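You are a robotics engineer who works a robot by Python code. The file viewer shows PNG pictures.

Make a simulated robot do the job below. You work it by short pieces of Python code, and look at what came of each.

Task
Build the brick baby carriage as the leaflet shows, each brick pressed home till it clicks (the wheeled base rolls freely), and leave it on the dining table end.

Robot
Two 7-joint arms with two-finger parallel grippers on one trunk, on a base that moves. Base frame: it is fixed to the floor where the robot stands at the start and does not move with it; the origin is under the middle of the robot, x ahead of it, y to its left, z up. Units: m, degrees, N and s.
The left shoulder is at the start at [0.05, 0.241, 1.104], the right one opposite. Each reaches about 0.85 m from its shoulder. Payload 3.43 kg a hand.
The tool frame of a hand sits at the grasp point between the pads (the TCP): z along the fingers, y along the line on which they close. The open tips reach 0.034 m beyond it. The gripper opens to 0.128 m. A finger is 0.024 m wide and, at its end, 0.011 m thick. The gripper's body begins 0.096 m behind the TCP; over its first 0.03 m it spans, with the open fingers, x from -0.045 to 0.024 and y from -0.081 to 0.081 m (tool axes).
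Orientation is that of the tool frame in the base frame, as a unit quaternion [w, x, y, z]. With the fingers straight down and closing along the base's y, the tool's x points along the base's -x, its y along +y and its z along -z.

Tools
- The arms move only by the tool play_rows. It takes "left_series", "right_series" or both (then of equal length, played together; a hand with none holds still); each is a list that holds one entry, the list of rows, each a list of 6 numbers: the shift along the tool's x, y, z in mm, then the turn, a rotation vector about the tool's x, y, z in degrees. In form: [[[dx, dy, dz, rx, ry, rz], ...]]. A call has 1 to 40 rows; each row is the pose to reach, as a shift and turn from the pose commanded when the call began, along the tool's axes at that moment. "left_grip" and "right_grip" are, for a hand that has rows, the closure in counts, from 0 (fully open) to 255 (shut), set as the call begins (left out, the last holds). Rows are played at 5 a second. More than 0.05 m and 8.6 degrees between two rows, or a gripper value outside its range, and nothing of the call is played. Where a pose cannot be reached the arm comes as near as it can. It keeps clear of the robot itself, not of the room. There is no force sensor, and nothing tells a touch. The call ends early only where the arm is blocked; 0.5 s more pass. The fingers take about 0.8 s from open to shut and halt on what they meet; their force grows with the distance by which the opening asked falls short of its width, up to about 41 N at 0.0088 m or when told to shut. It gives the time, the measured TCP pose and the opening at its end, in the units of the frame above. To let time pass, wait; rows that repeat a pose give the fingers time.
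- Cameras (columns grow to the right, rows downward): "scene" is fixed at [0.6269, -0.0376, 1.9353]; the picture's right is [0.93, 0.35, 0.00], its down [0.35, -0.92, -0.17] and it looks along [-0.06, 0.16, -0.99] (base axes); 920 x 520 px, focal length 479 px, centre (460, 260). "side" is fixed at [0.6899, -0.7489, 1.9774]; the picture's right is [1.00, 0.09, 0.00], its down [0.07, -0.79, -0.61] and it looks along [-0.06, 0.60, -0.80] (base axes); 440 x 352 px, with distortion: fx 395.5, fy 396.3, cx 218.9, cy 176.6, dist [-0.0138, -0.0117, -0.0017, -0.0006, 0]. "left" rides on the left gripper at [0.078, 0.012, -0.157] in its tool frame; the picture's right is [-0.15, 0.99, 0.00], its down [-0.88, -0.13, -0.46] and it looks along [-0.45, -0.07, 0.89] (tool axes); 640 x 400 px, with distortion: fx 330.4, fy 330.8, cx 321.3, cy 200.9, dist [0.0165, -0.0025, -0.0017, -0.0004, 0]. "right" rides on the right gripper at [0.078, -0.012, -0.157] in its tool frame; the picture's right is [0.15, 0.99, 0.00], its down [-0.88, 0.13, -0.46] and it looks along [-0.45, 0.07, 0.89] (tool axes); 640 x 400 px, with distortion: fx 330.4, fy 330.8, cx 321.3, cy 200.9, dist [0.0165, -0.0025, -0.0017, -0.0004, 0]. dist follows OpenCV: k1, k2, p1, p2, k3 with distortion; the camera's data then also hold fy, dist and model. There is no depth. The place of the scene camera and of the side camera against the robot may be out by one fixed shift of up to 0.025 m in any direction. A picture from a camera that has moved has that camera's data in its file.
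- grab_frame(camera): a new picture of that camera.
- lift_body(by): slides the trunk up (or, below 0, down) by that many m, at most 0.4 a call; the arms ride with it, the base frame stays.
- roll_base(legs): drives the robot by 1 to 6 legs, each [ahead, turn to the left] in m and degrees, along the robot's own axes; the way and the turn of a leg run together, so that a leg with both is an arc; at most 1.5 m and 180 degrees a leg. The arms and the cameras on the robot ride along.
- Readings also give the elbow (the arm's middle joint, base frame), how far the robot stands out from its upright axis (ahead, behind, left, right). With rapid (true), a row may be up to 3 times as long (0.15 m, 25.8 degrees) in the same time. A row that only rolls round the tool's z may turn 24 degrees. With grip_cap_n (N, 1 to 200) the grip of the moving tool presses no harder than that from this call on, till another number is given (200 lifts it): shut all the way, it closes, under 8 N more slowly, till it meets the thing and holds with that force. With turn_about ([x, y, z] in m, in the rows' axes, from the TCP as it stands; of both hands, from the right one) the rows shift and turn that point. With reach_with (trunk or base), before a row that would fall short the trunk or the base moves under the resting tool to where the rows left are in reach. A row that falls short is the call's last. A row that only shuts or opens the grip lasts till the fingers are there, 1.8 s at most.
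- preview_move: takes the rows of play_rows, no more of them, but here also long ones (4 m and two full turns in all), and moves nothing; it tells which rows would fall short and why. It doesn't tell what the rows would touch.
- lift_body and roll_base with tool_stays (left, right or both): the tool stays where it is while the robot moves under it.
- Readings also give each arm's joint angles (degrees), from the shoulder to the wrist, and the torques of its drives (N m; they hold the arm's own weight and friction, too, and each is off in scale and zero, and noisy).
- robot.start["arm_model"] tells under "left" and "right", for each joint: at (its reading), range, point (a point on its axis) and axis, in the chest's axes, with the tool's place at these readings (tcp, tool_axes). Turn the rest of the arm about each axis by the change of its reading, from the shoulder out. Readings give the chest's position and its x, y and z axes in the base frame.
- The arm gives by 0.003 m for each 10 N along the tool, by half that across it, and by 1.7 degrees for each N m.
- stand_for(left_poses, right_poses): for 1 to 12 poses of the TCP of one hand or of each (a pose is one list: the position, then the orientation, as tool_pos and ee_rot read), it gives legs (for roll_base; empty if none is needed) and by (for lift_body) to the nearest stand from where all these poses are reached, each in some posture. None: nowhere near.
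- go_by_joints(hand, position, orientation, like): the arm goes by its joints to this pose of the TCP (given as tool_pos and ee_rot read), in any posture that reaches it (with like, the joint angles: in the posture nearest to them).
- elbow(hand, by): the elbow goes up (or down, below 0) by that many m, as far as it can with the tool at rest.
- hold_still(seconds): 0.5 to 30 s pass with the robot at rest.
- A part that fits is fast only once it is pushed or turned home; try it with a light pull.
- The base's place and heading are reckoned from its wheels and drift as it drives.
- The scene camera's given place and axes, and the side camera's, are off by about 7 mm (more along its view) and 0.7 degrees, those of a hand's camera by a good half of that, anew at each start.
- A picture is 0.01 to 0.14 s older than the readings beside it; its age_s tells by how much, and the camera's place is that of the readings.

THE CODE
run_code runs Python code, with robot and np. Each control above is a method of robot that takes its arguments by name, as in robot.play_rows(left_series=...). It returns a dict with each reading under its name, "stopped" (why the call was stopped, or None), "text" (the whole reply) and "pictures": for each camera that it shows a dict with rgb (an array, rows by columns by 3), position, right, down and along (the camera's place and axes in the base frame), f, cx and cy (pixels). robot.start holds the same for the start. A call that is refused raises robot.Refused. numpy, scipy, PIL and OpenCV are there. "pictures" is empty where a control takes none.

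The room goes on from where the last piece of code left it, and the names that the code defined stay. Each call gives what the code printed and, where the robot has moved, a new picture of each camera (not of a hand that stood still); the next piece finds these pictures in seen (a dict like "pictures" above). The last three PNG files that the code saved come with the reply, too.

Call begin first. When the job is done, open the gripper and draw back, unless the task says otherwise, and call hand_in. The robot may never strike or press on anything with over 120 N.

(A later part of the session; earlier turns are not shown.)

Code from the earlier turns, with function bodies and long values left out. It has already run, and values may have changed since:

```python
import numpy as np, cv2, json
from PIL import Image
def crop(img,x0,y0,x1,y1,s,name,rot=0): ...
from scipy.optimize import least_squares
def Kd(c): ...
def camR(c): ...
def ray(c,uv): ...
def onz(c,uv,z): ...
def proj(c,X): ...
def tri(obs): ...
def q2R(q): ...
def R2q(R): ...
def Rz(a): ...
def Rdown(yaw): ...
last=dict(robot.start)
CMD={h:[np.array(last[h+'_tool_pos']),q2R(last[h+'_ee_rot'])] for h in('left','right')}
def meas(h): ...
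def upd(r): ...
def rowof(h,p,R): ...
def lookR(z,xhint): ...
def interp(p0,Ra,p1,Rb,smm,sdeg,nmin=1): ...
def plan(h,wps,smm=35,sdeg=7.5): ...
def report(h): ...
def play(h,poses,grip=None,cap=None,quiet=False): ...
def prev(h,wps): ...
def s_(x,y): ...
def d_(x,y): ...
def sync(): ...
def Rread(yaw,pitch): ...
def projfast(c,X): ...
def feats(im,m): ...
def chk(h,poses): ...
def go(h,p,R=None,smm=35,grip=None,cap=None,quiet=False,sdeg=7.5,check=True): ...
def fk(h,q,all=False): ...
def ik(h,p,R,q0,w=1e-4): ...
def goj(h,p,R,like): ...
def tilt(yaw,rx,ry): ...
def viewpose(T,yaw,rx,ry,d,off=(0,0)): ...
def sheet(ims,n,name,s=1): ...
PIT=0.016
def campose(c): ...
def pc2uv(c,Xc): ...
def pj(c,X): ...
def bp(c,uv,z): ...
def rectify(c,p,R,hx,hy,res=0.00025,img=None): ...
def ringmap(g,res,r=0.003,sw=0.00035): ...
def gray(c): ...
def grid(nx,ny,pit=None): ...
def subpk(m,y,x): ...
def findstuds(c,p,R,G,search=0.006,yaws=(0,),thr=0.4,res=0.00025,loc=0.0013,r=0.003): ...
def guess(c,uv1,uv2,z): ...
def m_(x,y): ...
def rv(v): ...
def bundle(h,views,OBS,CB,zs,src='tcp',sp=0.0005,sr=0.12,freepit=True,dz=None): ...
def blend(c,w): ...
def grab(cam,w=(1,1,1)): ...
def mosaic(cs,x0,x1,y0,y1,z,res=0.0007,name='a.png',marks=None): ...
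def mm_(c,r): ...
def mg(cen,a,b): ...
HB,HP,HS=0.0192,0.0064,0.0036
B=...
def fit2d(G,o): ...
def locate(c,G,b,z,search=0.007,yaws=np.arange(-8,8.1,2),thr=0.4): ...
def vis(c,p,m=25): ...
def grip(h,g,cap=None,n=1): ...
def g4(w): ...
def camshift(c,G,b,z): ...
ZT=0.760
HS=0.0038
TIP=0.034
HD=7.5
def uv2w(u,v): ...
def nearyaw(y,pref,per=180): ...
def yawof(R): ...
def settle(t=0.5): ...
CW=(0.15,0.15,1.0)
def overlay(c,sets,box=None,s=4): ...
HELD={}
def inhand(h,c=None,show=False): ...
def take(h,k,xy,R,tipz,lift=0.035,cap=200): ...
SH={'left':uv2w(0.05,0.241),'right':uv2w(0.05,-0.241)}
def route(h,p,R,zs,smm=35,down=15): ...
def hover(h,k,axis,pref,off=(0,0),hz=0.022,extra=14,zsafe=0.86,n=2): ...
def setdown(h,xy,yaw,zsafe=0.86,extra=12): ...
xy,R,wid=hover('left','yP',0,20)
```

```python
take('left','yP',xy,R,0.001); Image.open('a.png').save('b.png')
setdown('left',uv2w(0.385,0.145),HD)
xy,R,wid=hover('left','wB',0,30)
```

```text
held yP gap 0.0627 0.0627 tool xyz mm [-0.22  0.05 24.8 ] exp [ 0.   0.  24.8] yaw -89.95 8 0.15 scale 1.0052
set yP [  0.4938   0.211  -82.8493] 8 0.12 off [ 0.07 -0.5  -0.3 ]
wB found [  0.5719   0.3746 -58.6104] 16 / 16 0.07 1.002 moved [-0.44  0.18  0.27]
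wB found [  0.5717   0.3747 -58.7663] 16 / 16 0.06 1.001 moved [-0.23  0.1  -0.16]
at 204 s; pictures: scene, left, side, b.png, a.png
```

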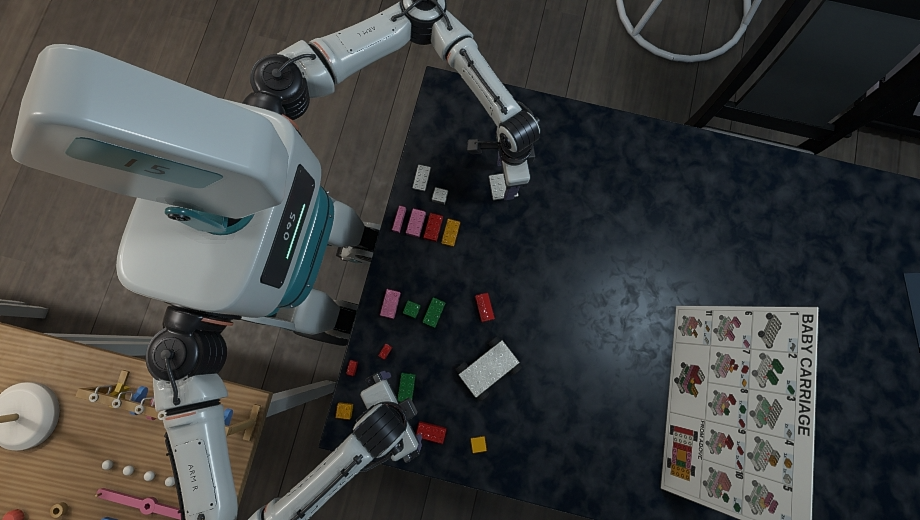

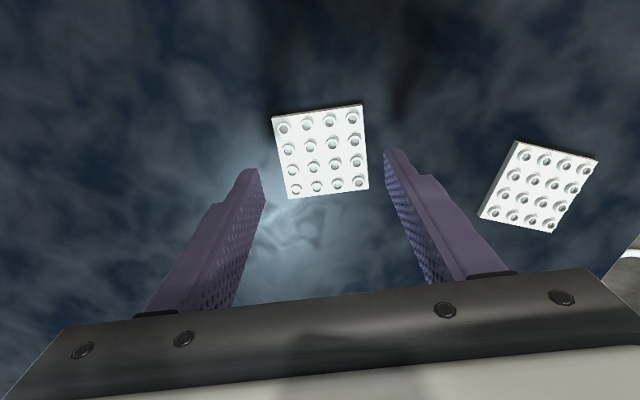

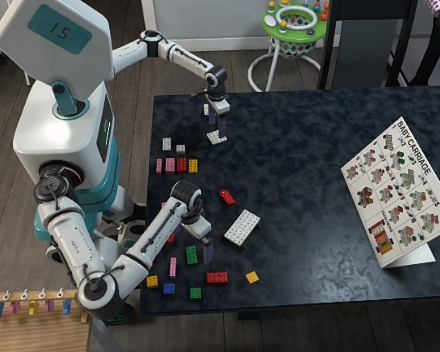

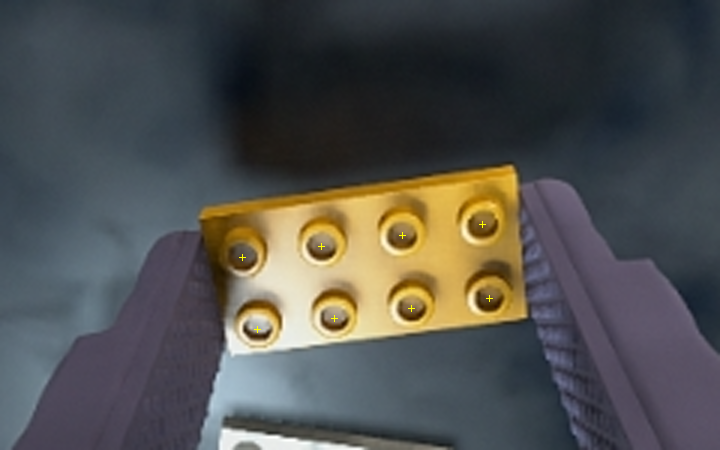

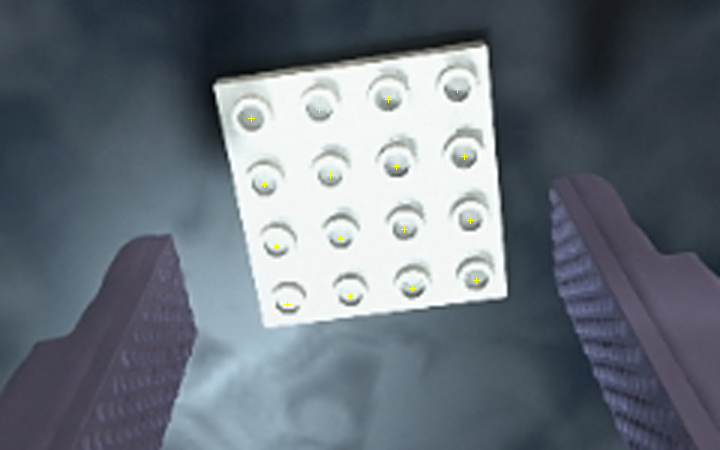

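```python
c=grab('left',CW);bb,o,e=locate(c,grid(4,4),B['wA'][3],ZT+HP+HS,search=0.012,thr=0.25);print(bb,len(o),e);B['wA'][3]=bb
take('left','wB',xy,R,0.001); setdown('left',uv2w(0.365,0.05),HD)
xy,R,wid=hover('left','wA',0,10); take('left','wA',xy,R,0.001); setdown('left',uv2w(0.285,0.05),HD)
ps=route('left',np.r_[uv2w(0.42,0.36),0.92],Rdown(HD),0.88);chk('left',ps);play('left',ps,grip=0)
```

```text
[  0.5336   0.5381 -80.1349] 16 (np.float64(0.08), np.float64(1.002))
held wB gap 0.0628 0.0628 tool xyz mm [-0.01  0.12 24.8 ] exp [ 0.   0.  24.8] yaw -89.9 16 0.09 scale 1.0028
set wB [  0.4865   0.1146 -82.6247] 16 0.1 off [ 0.19 -0.1  -0.03]
wA found [  0.5353   0.5373 -80.0975] 16 / 16 0.13 1.004 moved [ 1.61 -0.73  0.04]
wA found [  0.5349   0.5369 -80.0458] 16 / 16 0.12 1.004 moved [-0.38 -0.37  0.05]
held wA gap 0.0626 0.0626 tool xyz mm [ 0.49  0.12 24.8 ] exp [ 0.   0.  24.8] yaw -90.15 16 0.1 scale 1.0031
set wA [  0.4073   0.1045 -82.4537] 16 0.11 off [ 0.3   0.19 -0.11]
left pos [0.5017 0.4301 0.9197] err mm [ 1.3  0.9 -0.3] rot err [ 0.    0.   -0.16] gap 0.1281 J [79.4, 70.1, -73.0, 108.3, 88.7, -97.7, 37.5] t 240.7
at 241 s; pictures: scene, left, side, a.png
```

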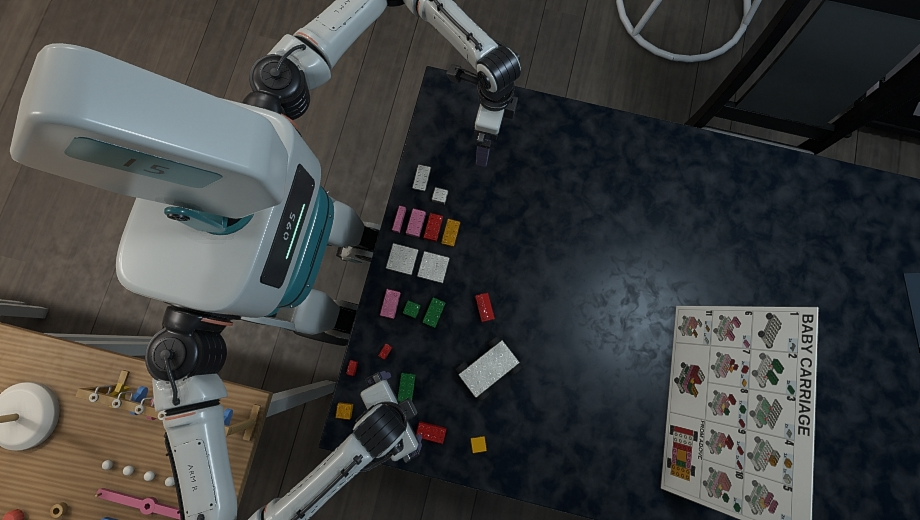

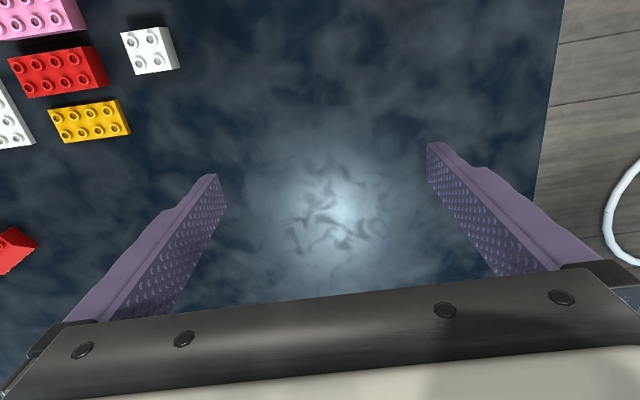

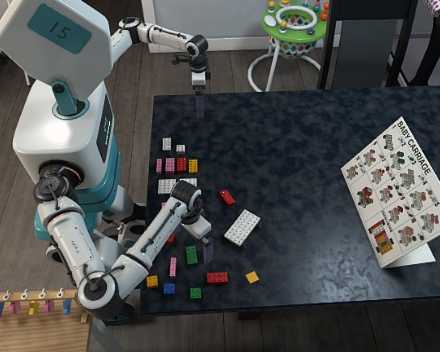

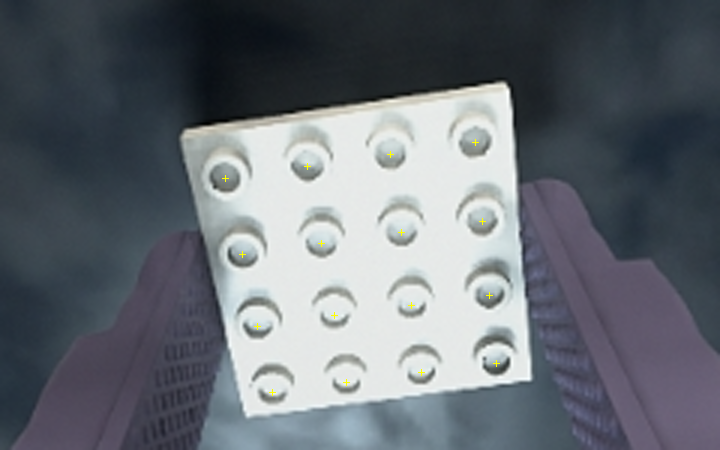

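```python
xy,R,wid=hover('right','slope',0,36,off=(0,0.008)); take('right','slope',xy,R,0.005); Image.open('a.png').save('b.png')
setdown('right',uv2w(0.429,-0.161),HD)
ps=route('right',[0.705,-0.062,0.86],Rdown(60),0.88);chk('right',ps);play('right',ps,grip=0);settle()
c=grab('right',CW)
for z in(0.790,0.795,0.800):
    bb,o,e=locate(c,grid(8,4),np.array([0.705,-0.062,60]),z,search=0.012,thr=0.25);print(z,bb,len(o),e)
```

```text
slope found [  0.6331   0.0642 -54.0407] 3 / 4 0.04 0.998 moved [-0.25 -2.46 -0.43]
slope found [  0.6332   0.0646 -53.9684] 3 / 4 0.07 0.997 moved [0.06 0.33 0.07]
held slope gap 0.0621 0.0621 tool xyz mm [ 6.88  0.46 16.  ] exp [ 8. -0. 16.] yaw -92.55 4 0.57 scale 0.9804
set slope [  0.5764  -0.0865 -83.2102] 4 0.04 off [-0.99 -0.36 -3.26]
right pos [ 0.7055 -0.0607  0.8595] err mm [ 0.5  1.3 -0.5] rot err [ 0.06 -0.1   0.26] gap 0.128 J [85.6, 25.7, -88.6, 72.1, 86.4, -88.2, -6.3] t 260.3
0.79 [ 0.7008 -0.0585 59.4939] 20 (np.float64(0.81), np.float64(1.028))
0.795 [ 0.7003 -0.0601 59.4726] 32 (np.float64(0.2), np.float64(1.005))
0.8 [ 0.6998 -0.0617 59.4711] 28 (np.float64(0.69), np.float64(0.982))
at 261 s; pictures: scene, right, side, a.png, b.png
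```

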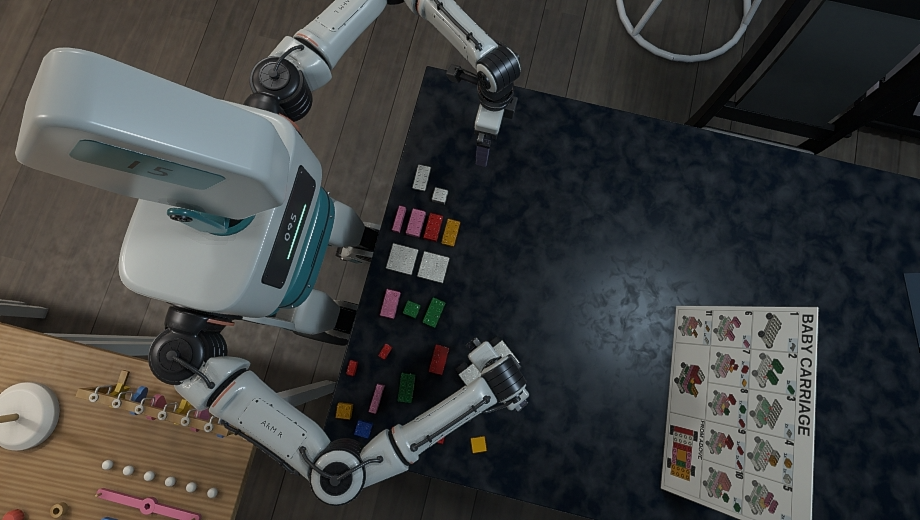

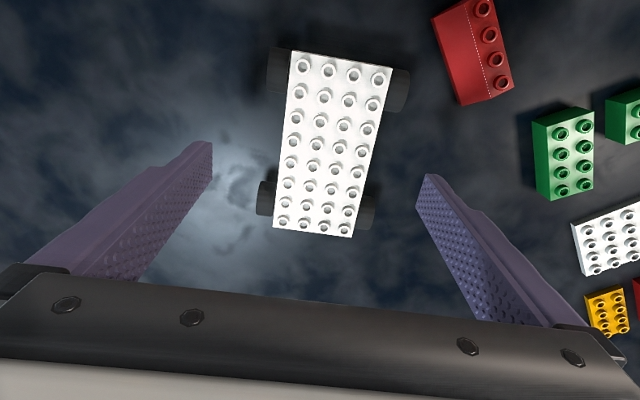

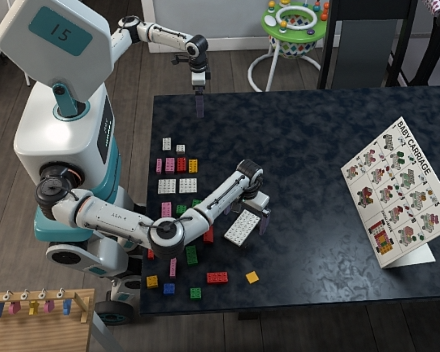

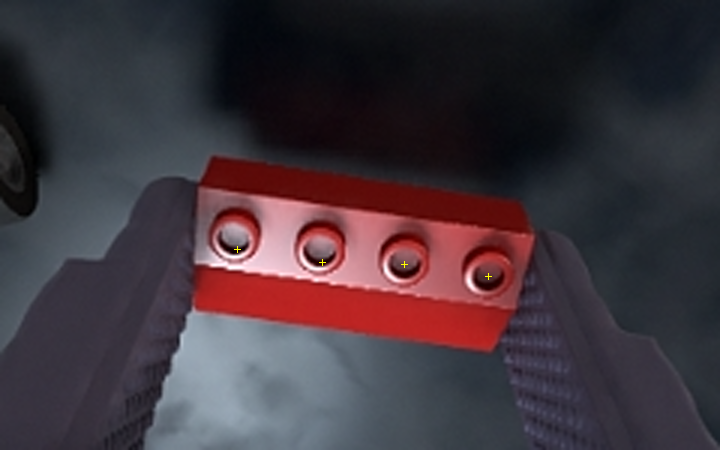

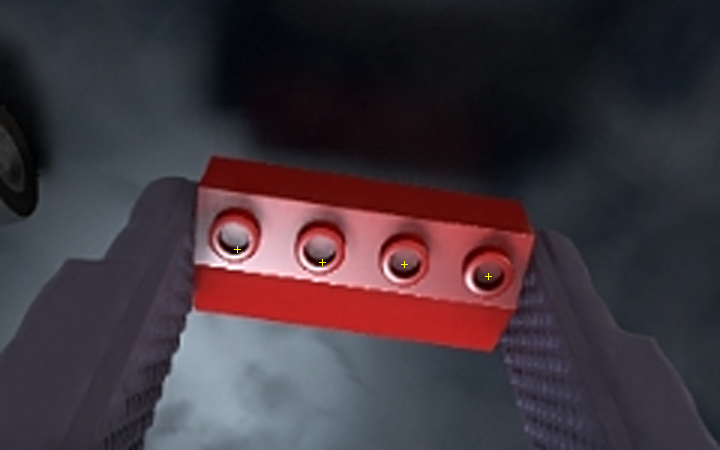

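```python
def gray(c):
    if 'g2' not in c: c['g2']=0.8*c['rgb'].max(2).astype(np.float32)+0.2*(c['rgb'].astype(np.float32)@np.float32([.35,.5,.15]))
    return c['g2']
HBASE=0.032
B['base']=[8,4,HBASE,np.array([0.7003,-0.0604,59.47])]
xy,R,wid=hover('right','base',1,60,hz=0.03,extra=20,zsafe=0.87)
take('right','base',xy,R,0.014,lift=0.03)
```

```text
base found [ 0.6998 -0.0603 59.421 ] 32 / 32 0.05 1.0 moved [-0.49  0.14 -0.05]
base found [ 0.6998 -0.0609 59.3598] 32 / 32 0.05 1.0 moved [-0.06 -0.6  -0.06]
held base gap 0.0627 0.0627 tool xyz mm [-0.62  0.06 12.2 ] exp [ 0.   0.  12.2] yaw 179.7 32 0.09 scale 1.0012
at 269 s; pictures: scene, right, side, a.png
```

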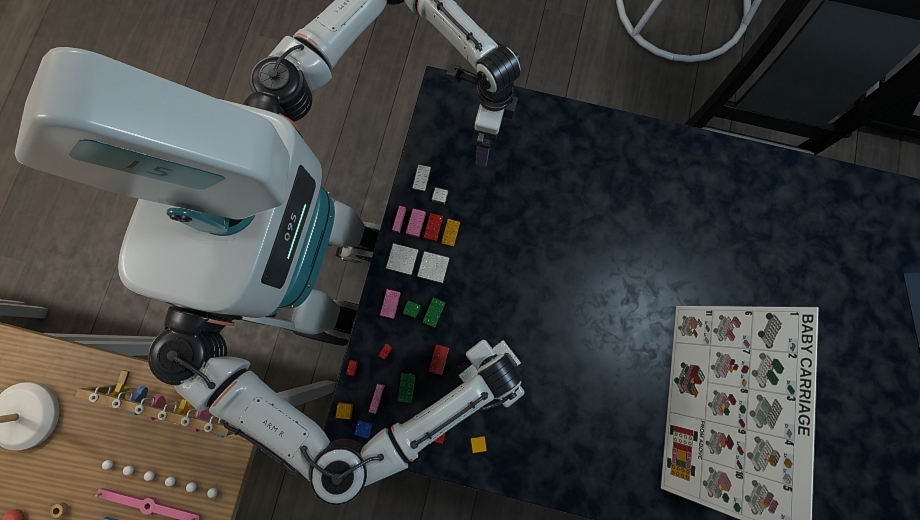

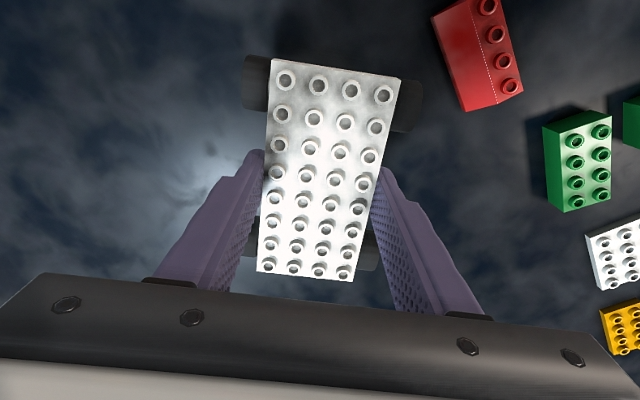

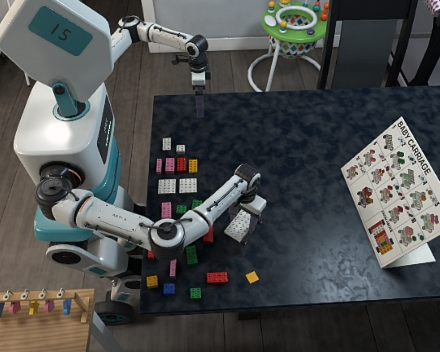

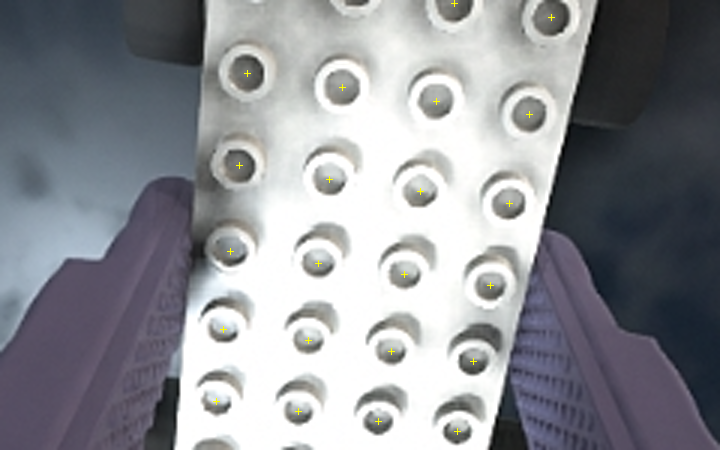

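```python
def holdpose(b,tiltd=22,back=0.0,up=0.0,ztcp=0.028):
    # b: base pose; local +x of the base points to the hood end (towards the left hand)
    ex_=Rz(b[2])[:,0];z=-ex_*np.cos(np.radians(tiltd))-np.array([0,0,np.sin(np.radians(tiltd))])
    R=lookR(z,[0,0,1]);p=np.r_[b[:2],ZT+ztcp+up]+ex_*(0.0493+0.019+back)
    return p,R
Cb=np.r_[uv2w(0.52,-0.03),HD+90]
p,R=holdpose(Cb)
w=[(np.r_[uv2w(0.5,0.25),0.90],Rdown(-82.5)),holdpose(Cb,back=0.06,up=0.07),holdpose(Cb,back=0.05),(p,R)]
print(prev('left',w))
q=last['left_joint angles']
for p_,R_ in plan('left',w)[::3]+[w[-1]]:
    q,e=ik('left',p_,R_,q);pts=fk('left',q,True)[2];print(np.round(q),round(e,4),np.round(pts[3],3),np.round(pts[5],3))
```

```text
every row is in reach
[ 85.  69. -79. 107.  90. -97.  31.] 0.0 [0.243 0.558 1.12 ] [0.508 0.421 1.154]
[ 85.  63. -80. 104.  89. -96.  12.] 0.0 [0.273 0.547 1.117] [0.532 0.396 1.149]
[ 85.  57. -80. 101.  88. -96.  -9.] 0.0 [0.303 0.532 1.115] [0.555 0.372 1.144]
[ 85.  50. -81.  96.  87. -95. -30.] 0.0 [0.33  0.514 1.113] [0.578 0.347 1.139]
[ 85.  48. -82.  97.  84. -92. -47.] 0.0 [0.341 0.506 1.111] [0.579 0.323 1.134]
[ 83.  53. -83. 108.  75. -81. -58.] 0.0 [0.32  0.521 1.106] [0.536 0.312 1.12 ]
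[ 80.  58. -84. 116.  67. -69. -71.] 0.0 [0.294 0.535 1.098] [0.499 0.315 1.097]
[ 76.  63. -86. 120.  60. -53. -87.] 0.0 [0.269 0.547 1.091] [0.476 0.33  1.068]
[  74.   66.  -89.  119.   61.  -35. -109.] 0.0 [0.251 0.553 1.088] [0.469 0.352 1.036]
[  69.   66.  -89.  113.   84.  -21. -153.] 0.0 [0.249 0.552 1.077] [0.481 0.375 1.004]
[ 108.   50. -145.  103.   42.   21. -114.] 0.0 [0.322 0.516 1.177] [0.51  0.394 0.976]
[ 103.   43. -144.   90.   33.   39. -120.] 0.0 [0.354 0.493 1.164] [0.553 0.404 0.957]
[  97.   35. -142.   75.   25.   55. -128.] 0.0 [0.388 0.46  1.145] [0.605 0.4   0.946]
[  85.   30. -139.   65.   27.   57. -133.] 0.0 [0.402 0.439 1.091] [0.606 0.39  0.876]
[  85.   25. -137.   66.   29.   51. -133.] 0.0 [0.415 0.418 1.089] [0.613 0.34  0.876]
at 269 s; pictures: scene, side
```

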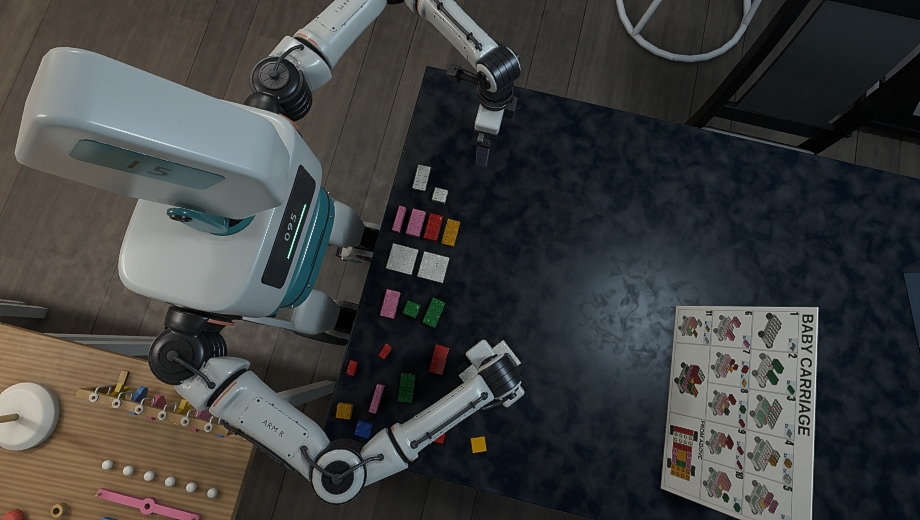

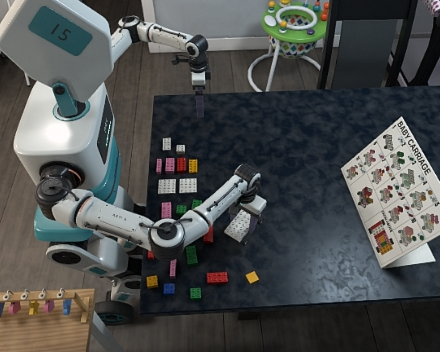

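```python
setdown('right',Cb[:2],HD+90,zsafe=0.85,extra=16)
go('right',np.r_[uv2w(0.52,-0.06),0.89],Rdown(HD+90))
b=B['base'][3]
w=[(np.array([0.61,0.33,0.90]),Rdown(-82.5)),holdpose(b,back=0.08,up=0.10),holdpose(b,back=0.06,up=0.01)]
ps=plan('left',w);chk('left',ps);play('left',ps,grip=g4(116))
print(last['left_elbow'],last['chest position'])
```

```text
set base [ 0.6511  0.055  97.8244] 32 0.08 off [ 0.61 -0.59  0.03]
right pos [0.6554 0.0255 0.8903] err mm [ 1.  -0.4  0.3] rot err [ 0.26 -0.23 -0.04] gap 0.0805 J [88.5, 16.6, -88.6, 76.8, 88.3, -90.3, -29.9] t 276.2
left pos [0.6342 0.182  0.7982] err mm [ 0.6 -0.1  0.2] rot err [-0.17  0.01 -0.11] gap 0.1149 J [78.8, 38.1, -119.1, 67.2, 4.2, 53.8, -120.1] t 285.8
[0.3696, 0.4733, 1.0641] [0.1313, 0.0177, 1.1223]
at 286 s; pictures: scene, right, left, side
```

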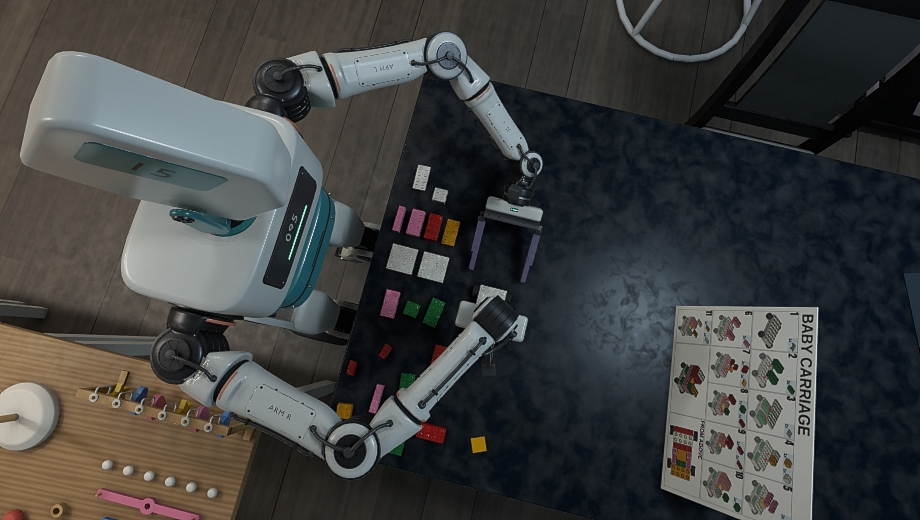

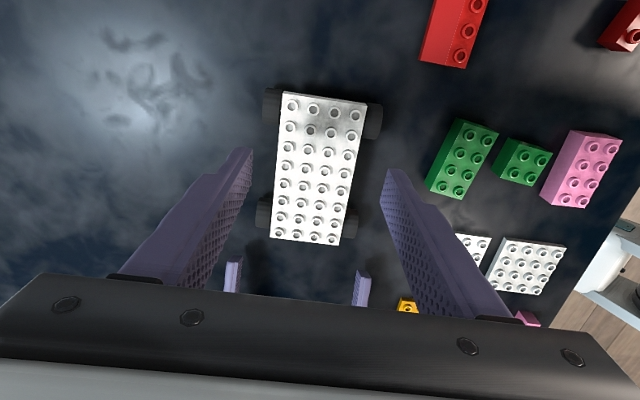

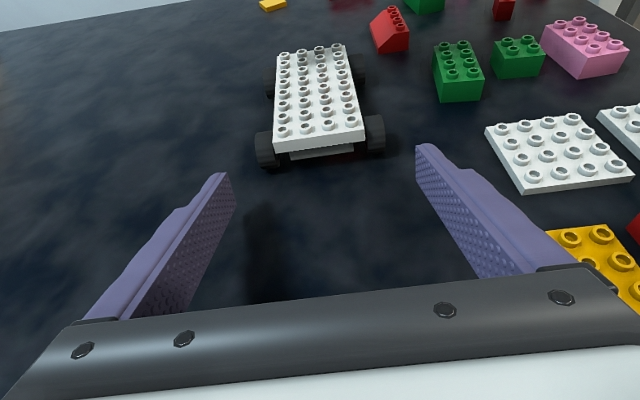

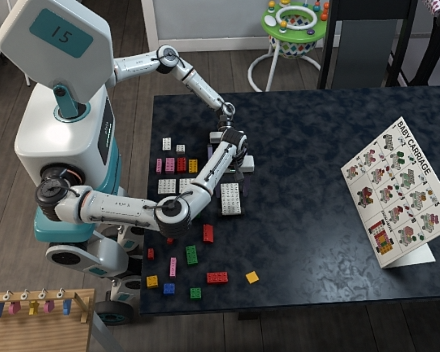

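```python
ZB=ZT+HBASE
cr=grab('right',CW);cl=grab('left',CW)
for c in(cr,cl):
    bb,o,e=locate(c,grid(8,4),B['base'][3],ZB+HS,search=0.005,yaws=(0,),thr=0.25);print(c['hand'],bb,len(o),e)
bl=bb
for uv in[(255,150),(386,133)]:
    print(Rz(bl[2]).T@(bp(cl,uv,ZT+0.018)-np.r_[bl[:2],ZT]))
p,R=holdpose(bl)
play('left',plan('left',[(holdpose(bl,back=0.04)[0],R,10),(p,R,8)]));settle()
cl=grab('left',CW);crop(cl['rgb'],180,40,480,240,4,'a.png')
```

```text
right [ 0.6508  0.0546 97.8212] 32 (np.float64(0.11), np.float64(0.998))
left [ 0.6514  0.0553 98.0873] 32 (np.float64(0.27), np.float64(0.995))
[ 0.0523 -0.0483  0.018 ]
[0.0546 0.0486 0.018 ]
left pos [0.6423 0.1229 0.789 ] err mm [ 0.5 -0.   1. ] rot err [0.08 0.05 0.1 ] gap 0.1149 J [76.5, 32.2, -116.6, 67.8, 4.0, 46.5, -118.7] t 287.9
at 288 s; pictures: scene, left, side, a.png
```

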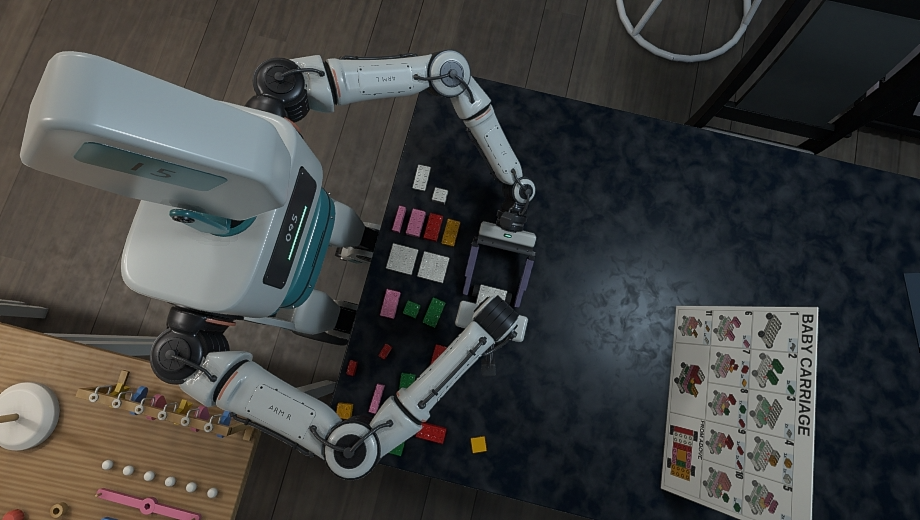

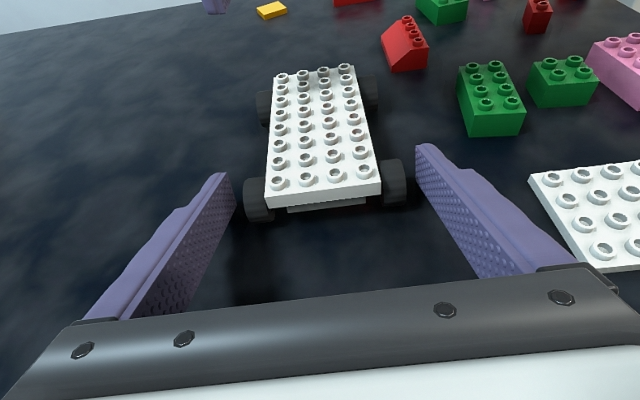

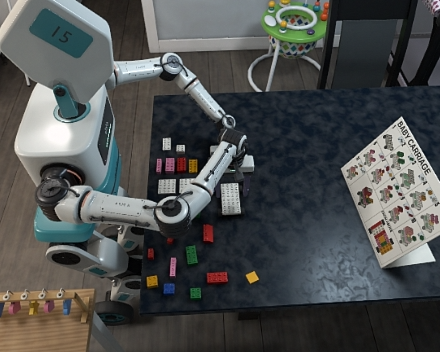

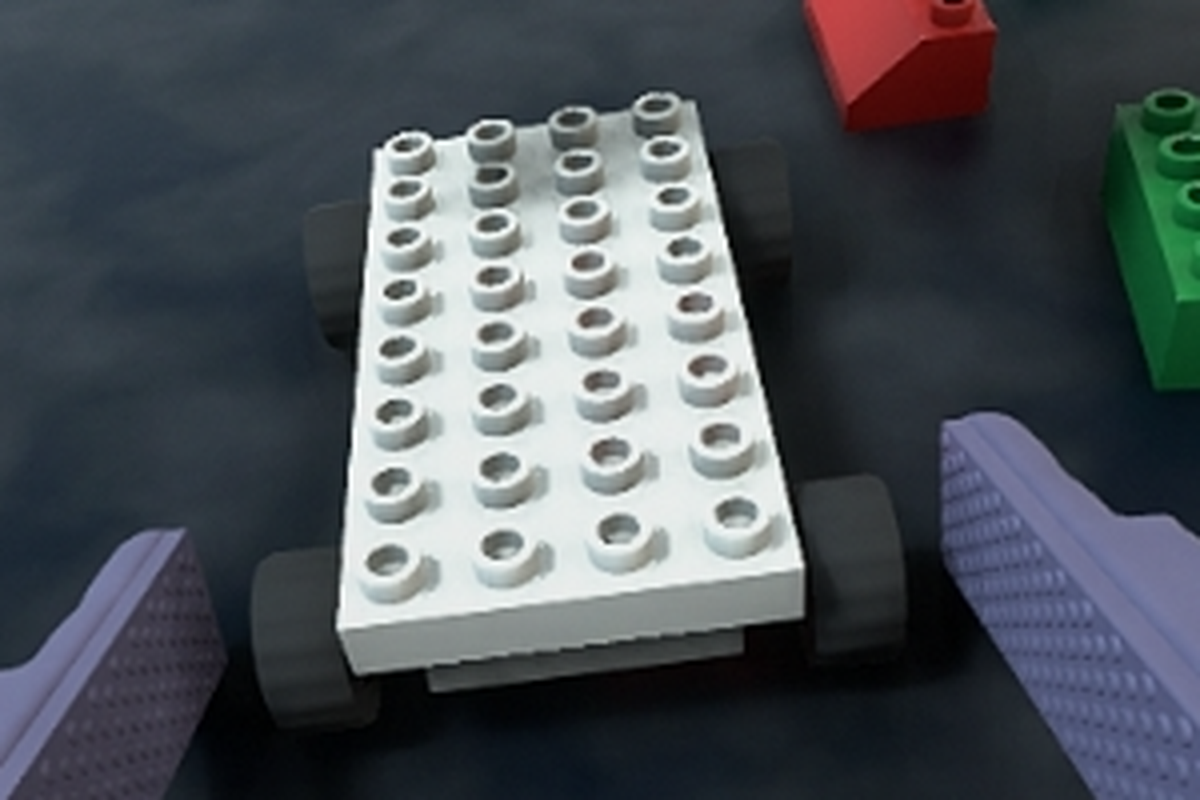

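```python
grip('left',255,cap=30);settle(1.0);report('left');print(last['left_joint torques'])
cr=grab('right',CW);cl=grab('left',CW)
for c in(cr,cl):
    bb,o,e=locate(c,grid(8,4),B['base'][3],ZB+HS,search=0.005,yaws=(0,),thr=0.25);print(c['hand'],bb,len(o),e)
    if c is cr: B['base'][3]=bb
xy,R,wid=hover('right','g2',0,10,zsafe=0.87)
```

```text
left pos [0.6423 0.1229 0.7889] err mm [ 0.5 -0.   0.9] rot err [0.08 0.05 0.1 ] gap 0.0893 J [76.4, 32.2, -116.5, 67.8, 4.0, 46.5, -118.7] t 291.3
[13.73, 0.48, 5.84, -0.43, 0.56, 0.4, 0.02]
right [ 0.6511  0.0546 97.7261] 32 (np.float64(0.11), np.float64(0.998))
left [ 0.6514  0.0542 97.7825] 32 (np.float64(0.27), np.float64(1.006))
g2 found [  0.5382  -0.1729 -75.6311] 8 / 8 0.06 0.999 moved [-0.03  1.16 -1.24]
g2 found [  0.5381  -0.1728 -75.8289] 8 / 8 0.06 1.001 moved [-0.11  0.15 -0.2 ]
at 296 s; pictures: scene, right, left, side, a.png
```

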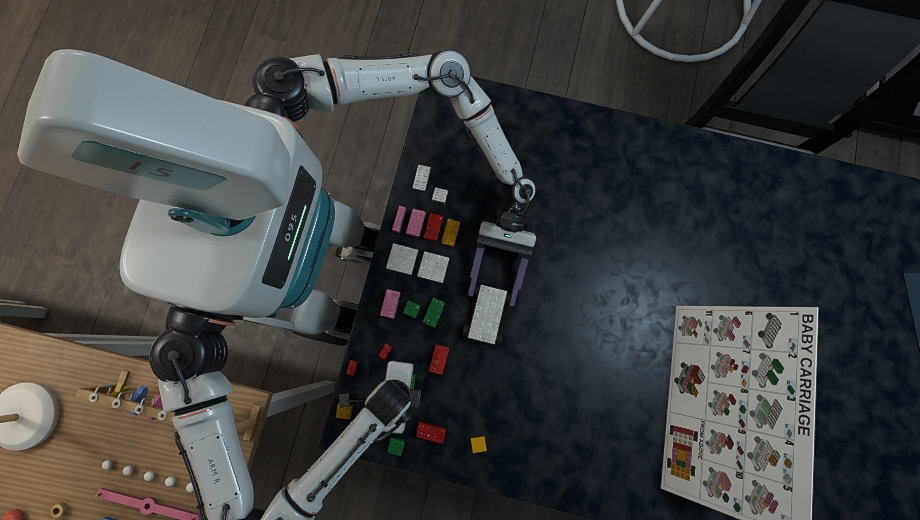

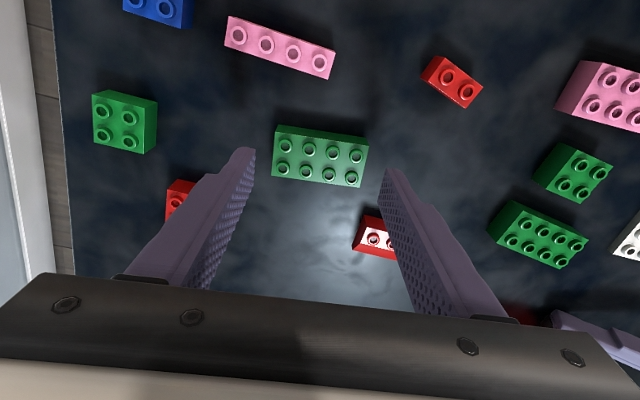

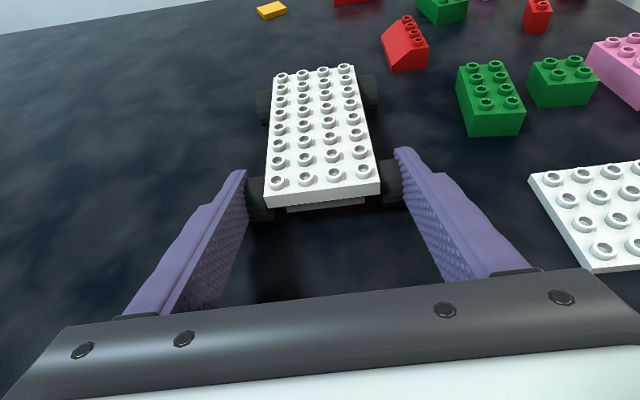

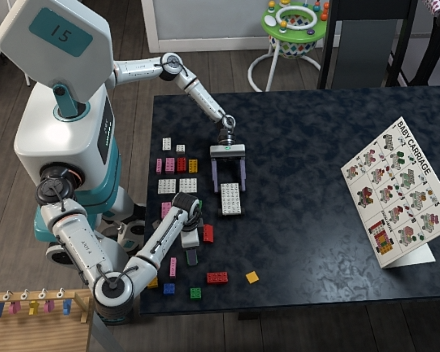

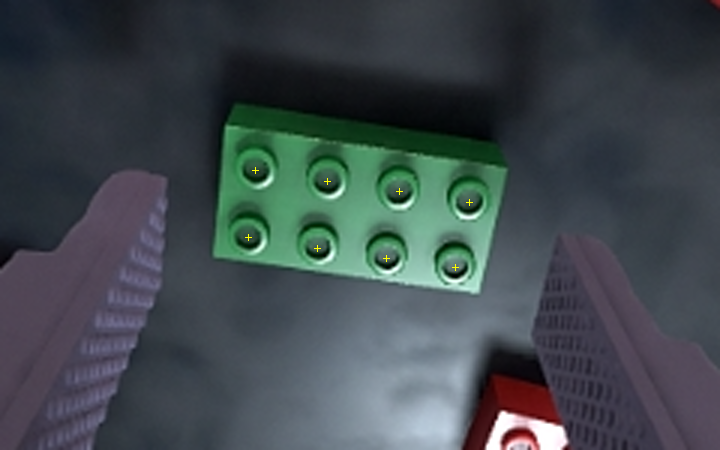

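```python
# plan: name -> (i0,i1,j0,j1,z0,height); column i=0 is the hood end (towards the left hand)
Z1=HB;Z2=Z1+HP;Z3=Z2+HB;Z4=Z3+HB;Z5=Z4+HB
PLAN={'base':(0,7,0,3,-0.010,0.010),'g2':(1,2,0,3,0,HB),'g1':(5,6,0,3,0,HB),'wB':(0,3,0,3,Z1,HP),'wA':(4,7,0,3,Z1,HP),
'w22':(2,3,1,2,Z2,HB),'y22':(4,5,1,2,Z2,HB),'p14a':(2,5,0,0,Z2,HB),'p14b':(2,5,3,3,Z2,HB),'pA':(0,1,0,3,Z2,HB),'pB':(6,7,0,3,Z2,HB),
'r12a':(2,3,0,0,Z3,HB),'r12b':(2,3,3,3,Z3,HB),'tile':(4,5,1,2,Z3,HP),'r1':(0,1,0,3,Z3,HB),'g22a':(6,7,1,2,Z3,HB),
'r2':(2,3,0,3,Z4,HB),'slope':(0,1,0,3,Z4,HB),'g22b':(7,8,1,2,Z4,HB),'wP':(1,2,0,3,Z5,HP),'yP':(7,8,0,3,Z5,HP)}
DONE=['base']
def studs_of(k):
    i0,i1,j0,j1,z0,hh=PLAN[k]
    if k=='tile': return np.zeros((0,3))
    if k=='slope': i0=1
    return np.array([[(3.5-i)*PIT,(j-1.5)*PIT,z0+hh+HS] for i in range(i0,i1+1) for j in range(j0,j1+1)])
def box_of(k,m=0.0):
    i0,i1,j0,j1,z0,hh=PLAN[k]
    return np.array([(3-i1)*PIT-m,(j0-2)*PIT-m,z0]),np.array([(4-i0)*PIT+m,(j1-1)*PIT+m,z0+hh+m*0.5])
def hits(P,o,lo,hi):
    d=o-P;d=np.where(np.abs(d)<1e-9,1e-9,d);t0=(lo-P)/d;t1=(hi-P)/d
    a=np.minimum(t0,t1).max(1);b=np.maximum(t0,t1).min(1);return (b>np.maximum(a,0))&(a<1)
def toolboxes(h):
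    g=last[h+'_finger_gap']/2;bx=[(np.array([-0.013,g-0.001,-0.1]),np.array([0.013,g+0.018,0.035])),(np.array([-0.013,-g-0.018,-0.1]),np.array([0.013,-g+0.001,0.035])),(np.array([-0.046,-0.085,-0.12]),np.array([0.027,0.085,-0.094]))]
    if h in HELD:
        H_=HELD[h];e=np.abs(H_['G']@H_['R'].T).max(0)+0.009
        if H_['k']=='slope': bx.append((H_['p']-[e[0]+0.016,e[1],0],H_['p']+[e[0],e[1],HS+H_['hh']]))
        else: bx.append((H_['p']-[e[0],e[1],0],H_['p']+[e[0],e[1],HS+H_['hh']]))
    return bx
def carframe(x=None):
    b=B['base'][3];return np.r_[b[:2],ZB],Rz(b[2])
def visible(c,k,parts,dz=0):
    o,Rc=carframe();S=studs_of(k);cam=campose(c)[1];ok=np.ones(len(S),bool)
    for off in([.003,0,0],[-.003,0,0],[0,.003,0],[0,-.003,0]):
        Pl=S+off;Pw=Pl@Rc.T+o
        for m in parts:
            if m!=k: ok&=~hits(Pl,Rc.T@(cam-o),*box_of(m,0.0005))
        for h in('left','right'):
            p,R=CMD[h];p=p+[0,0,dz*(h=='right')]
            for lo,hi in toolboxes(h): ok&=~hits((Pw-p)@R,R.T@(cam-p),lo,hi)
    return S[ok]
def detect(c,o,Rc,S,search=0.002,thr=0.28):
    if len(S)==0: return []
    cen=S.mean(0);ob=findstuds(c,o+Rc@cen,Rc,S-cen,search=search,thr=thr,loc=0.001)
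    return [(S[i],uv) for i,uv,s,L in ob]
def fitpts(c,o,Rc,obs,prior=(50,50,50,20,0.001,0.001),cen=None):
    """shift (mm) and turn (deg: z,x,y) in the frame Rc"""
    X=np.array([a for a,b in obs]);uv=np.array([b for a,b in obs]);cen=np.zeros(3) if cen is None else cen;pr=np.array(prior,float)
    def f(x):
        y=x*pr;Rm=rv(np.radians([y[4],y[5],y[3]]))
        return np.r_[((pj(c,o+((X-cen)@Rm.T+cen+y[:3]*1e-3)@Rc.T)-uv)/0.12).ravel(),x]
    s=least_squares(f,np.zeros(6),loss='soft_l1',f_scale=1.5,x_scale=np.minimum(1/pr,1));r=s.fun[:-6].reshape(-1,2)*0.12
    return s.x*pr,float(np.sqrt((r**2).sum(1).mean()))
def seecar(c,parts=None,dz=0,search=0.002):
    parts=parts or DONE;o,Rc=carframe();obs=[]
    for k in parts: obs+=detect(c,o-[0,0,dz*(c['hand']=='right')],Rc,visible(c,k,parts,dz),search)
    return obs
def target(k):
    """world pose of the centre of the stud tops of part k when seated"""
    o,Rc=carframe();S=studs_of(k)
    if k=='tile': lo,hi=box_of(k);cen=np.r_[((lo+hi)/2)[:2],hi[2]+HS]
    else: cen=S.mean(0)
    return o+Rc@cen
def toolfor(k,yaw,h='right'):
    H_=HELD[h];Rb=Rdown(yaw)@H_['R'];yb=np.degrees(np.arctan2(Rb[1,0],Rb[0,0]));d=(B['base'][3][2]-yb+45)%90-45
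    R=Rdown(yaw+d);return target(k)-R@H_['p'],R
def align(k,yaw,up=0.007,n=3,first=True,zsafe=None):
    h='right'
    for it in range(n):
        p,R=toolfor(k,yaw)
        if it==0 and first:
            top=max(PLAN[m][4]+PLAN[m][5] for m in DONE);zs=zsafe or ZB+top+HS+0.03+TIP+HELD[h]['tipz']
            ps=route(h,p+[0,0,up+0.004],R,max(zs,0.87),down=12)+[(p+[0,0,up],R)];chk(h,ps);play(h,ps,quiet=True)
        else: go(h,p+[0,0,up],R,quiet=True,check=False,smm=3)
        settle();c=grab(h,(0,0,1));o,Rc=carframe();obs=seecar(c,search=0.003)
        x,e=fitpts(c,o,Rc,obs,prior=(50,50,0.15,20,.001,.001));xf,ef=fitpts(c,o,Rc,obs)
        print('car',len(obs),'shift',np.round(x[:4],2),'rms',round(e,2),'| free z',np.round(xf[:4],2),round(ef,2))
        B['base'][3]=B['base'][3]+np.r_[(Rc@x[:3])[:2]*1e-3,x[3]]
        if np.hypot(x[0],x[1])<0.15 and abs(x[3])<0.12: break
    p,R=toolfor(k,yaw);go(h,p+[0,0,up],R,quiet=True,check=False,smm=3);settle()
    cl=grab('left',(0,0,1));cr=grab('right',(0,0,1));show2(cr,cl,obs);return p,R
def show2(cr,cl,obs=None,name='a.png'):
    a=overlay(cr,[(np.array([u for _,u in obs]),(255,0,0))] if obs else [(np.array([[0,0]]),(0,0,0))],box=(210,0,430,290),s=3)
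    b=cv2.resize(cl['rgb'][0:218,215:425],None,fx=4,fy=4,interpolation=cv2.INTER_CUBIC)[:870]
    Image.fromarray(np.hstack([a,b])).save(name)
take('right','g2',xy,R,0.007)
pT,RT=align('g2',HD+90)
print(pT,yawof(RT))
```

```text
held g2 gap 0.0621 0.0621 tool xyz mm [-0.73  0.15 18.  ] exp [ 0.  0. 18.] yaw -90.18 8 0.07 scale 1.0017
car 20 shift [ 0.65 -0.27 -0.35  0.02] rms 0.17 | free z [ 0.66 -0.26 -0.47  0.02] 0.16
car 19 shift [-0.37 -0.44 -0.4   0.01] rms 0.19 | free z [-0.36 -0.43 -0.54  0.02] 0.18
car 20 shift [ 0.35  0.7  -0.26  0.  ] rms 0.18 | free z [ 0.36  0.71 -0.36  0.  ] 0.18
[0.6469 0.0863 0.833 ] 97.58282053261325
at 309 s; pictures: scene, right, side, a.png
```

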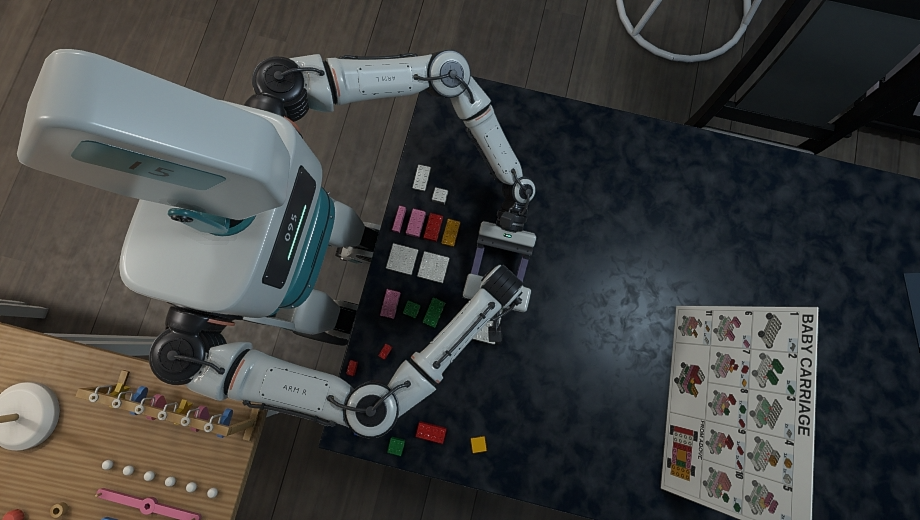

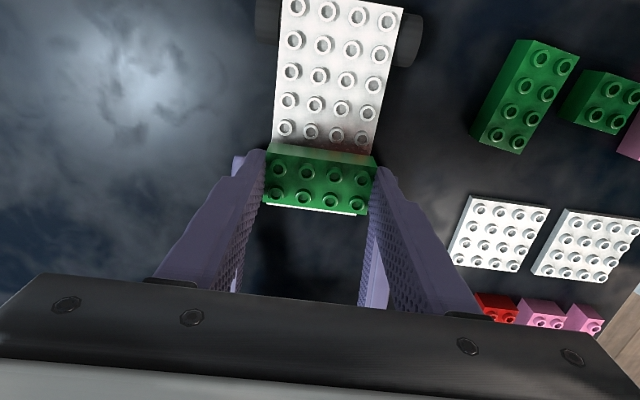

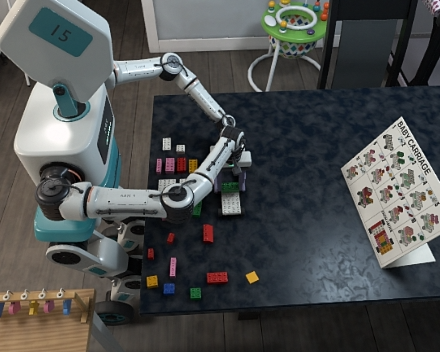

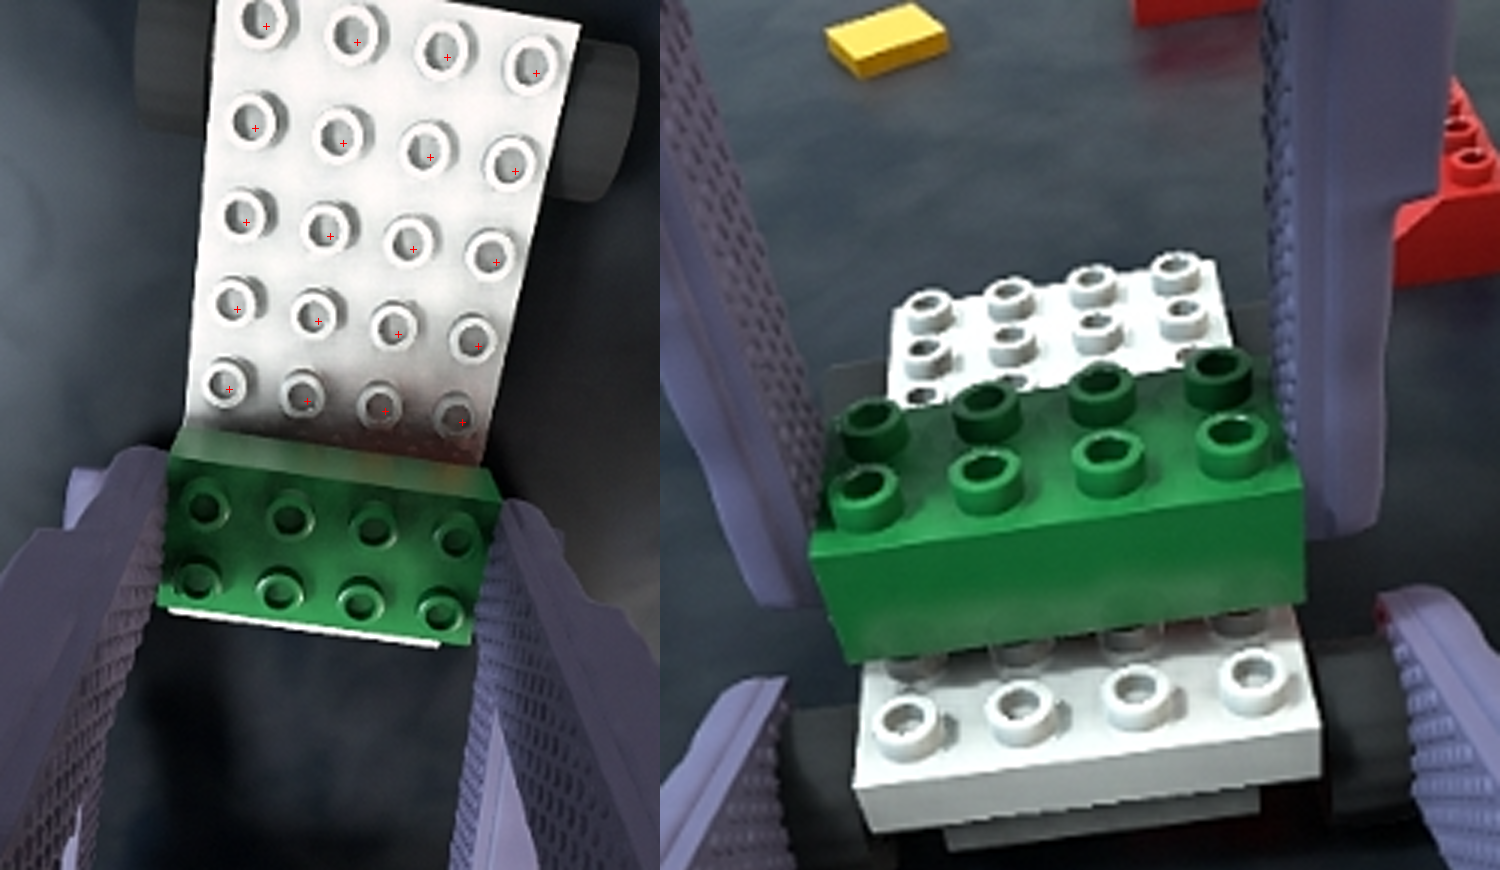

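```python
def brickL(k,up,c=None):
    """held/placed brick against the carriage, seen by the left camera"""
    c=c or grab('left',(0,0,1));o,Rc=carframe();S=studs_of(k)
    ob=detect(c,o+[0,0,up],Rc,S,search=0.003,thr=0.25);return ob,c
for i in range(6):
    settle(0.5);c=grab('right',(0,0,1));o,Rc=carframe();obs=seecar(c,search=0.003);xf,ef=fitpts(c,o,Rc,obs)
    cl=grab('left',(0,0,1));xl,el=fitpts(cl,o,Rc,seecar(cl),prior=(50,50,0.01,20,.001,.001))
    ob,_=brickL('g2',0.007,cl);xb,eb=fitpts(cl,o+[0,0,0.007],Rc,ob,prior=(50,50,0.01,20,.001,.001),cen=studs_of('g2').mean(0))
    print(last['time_s'],np.round(xf[:4],2),'L base',np.round(xl[:4],2),round(el,2),'L brick',np.round(xb[:4],2),len(ob),round(eb,2),last['chest position'])
```

```text
309.3 [-0.38 -0.51 -0.37  0.03] L base [-0.82 -0.19  0.01 -0.04] 0.34 L brick [-2.19  0.12  0.    0.05] 8 0.49 [0.1321, 0.0167, 1.1257]
309.8 [-0.39 -0.51 -0.39  0.01] L base [-0.82 -0.19  0.01 -0.04] 0.34 L brick [-2.21  0.1   0.    0.07] 8 0.5 [0.1321, 0.0167, 1.1257]
310.4 [-0.41 -0.52 -0.38  0.  ] L base [-0.82 -0.19  0.01 -0.04] 0.35 L brick [-2.2   0.1   0.    0.06] 8 0.5 [0.1321, 0.0167, 1.1257]
310.9 [-0.41 -0.51 -0.38  0.  ] L base [-0.82 -0.19  0.01 -0.04] 0.34 L brick [-2.21  0.1   0.    0.09] 8 0.5 [0.1321, 0.0167, 1.1257]
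311.4 [-0.39 -0.51 -0.38  0.01] L base [-0.82 -0.19  0.01 -0.03] 0.34 L brick [-2.21  0.08  0.    0.1 ] 8 0.51 [0.1321, 0.0167, 1.1257]
311.9 [-0.4  -0.51 -0.38  0.  ] L base [-0.82 -0.19  0.01 -0.04] 0.34 L brick [-2.21  0.09  0.    0.07] 8 0.51 [0.1321, 0.0167, 1.1257]
at 312 s; pictures: scene, side
```

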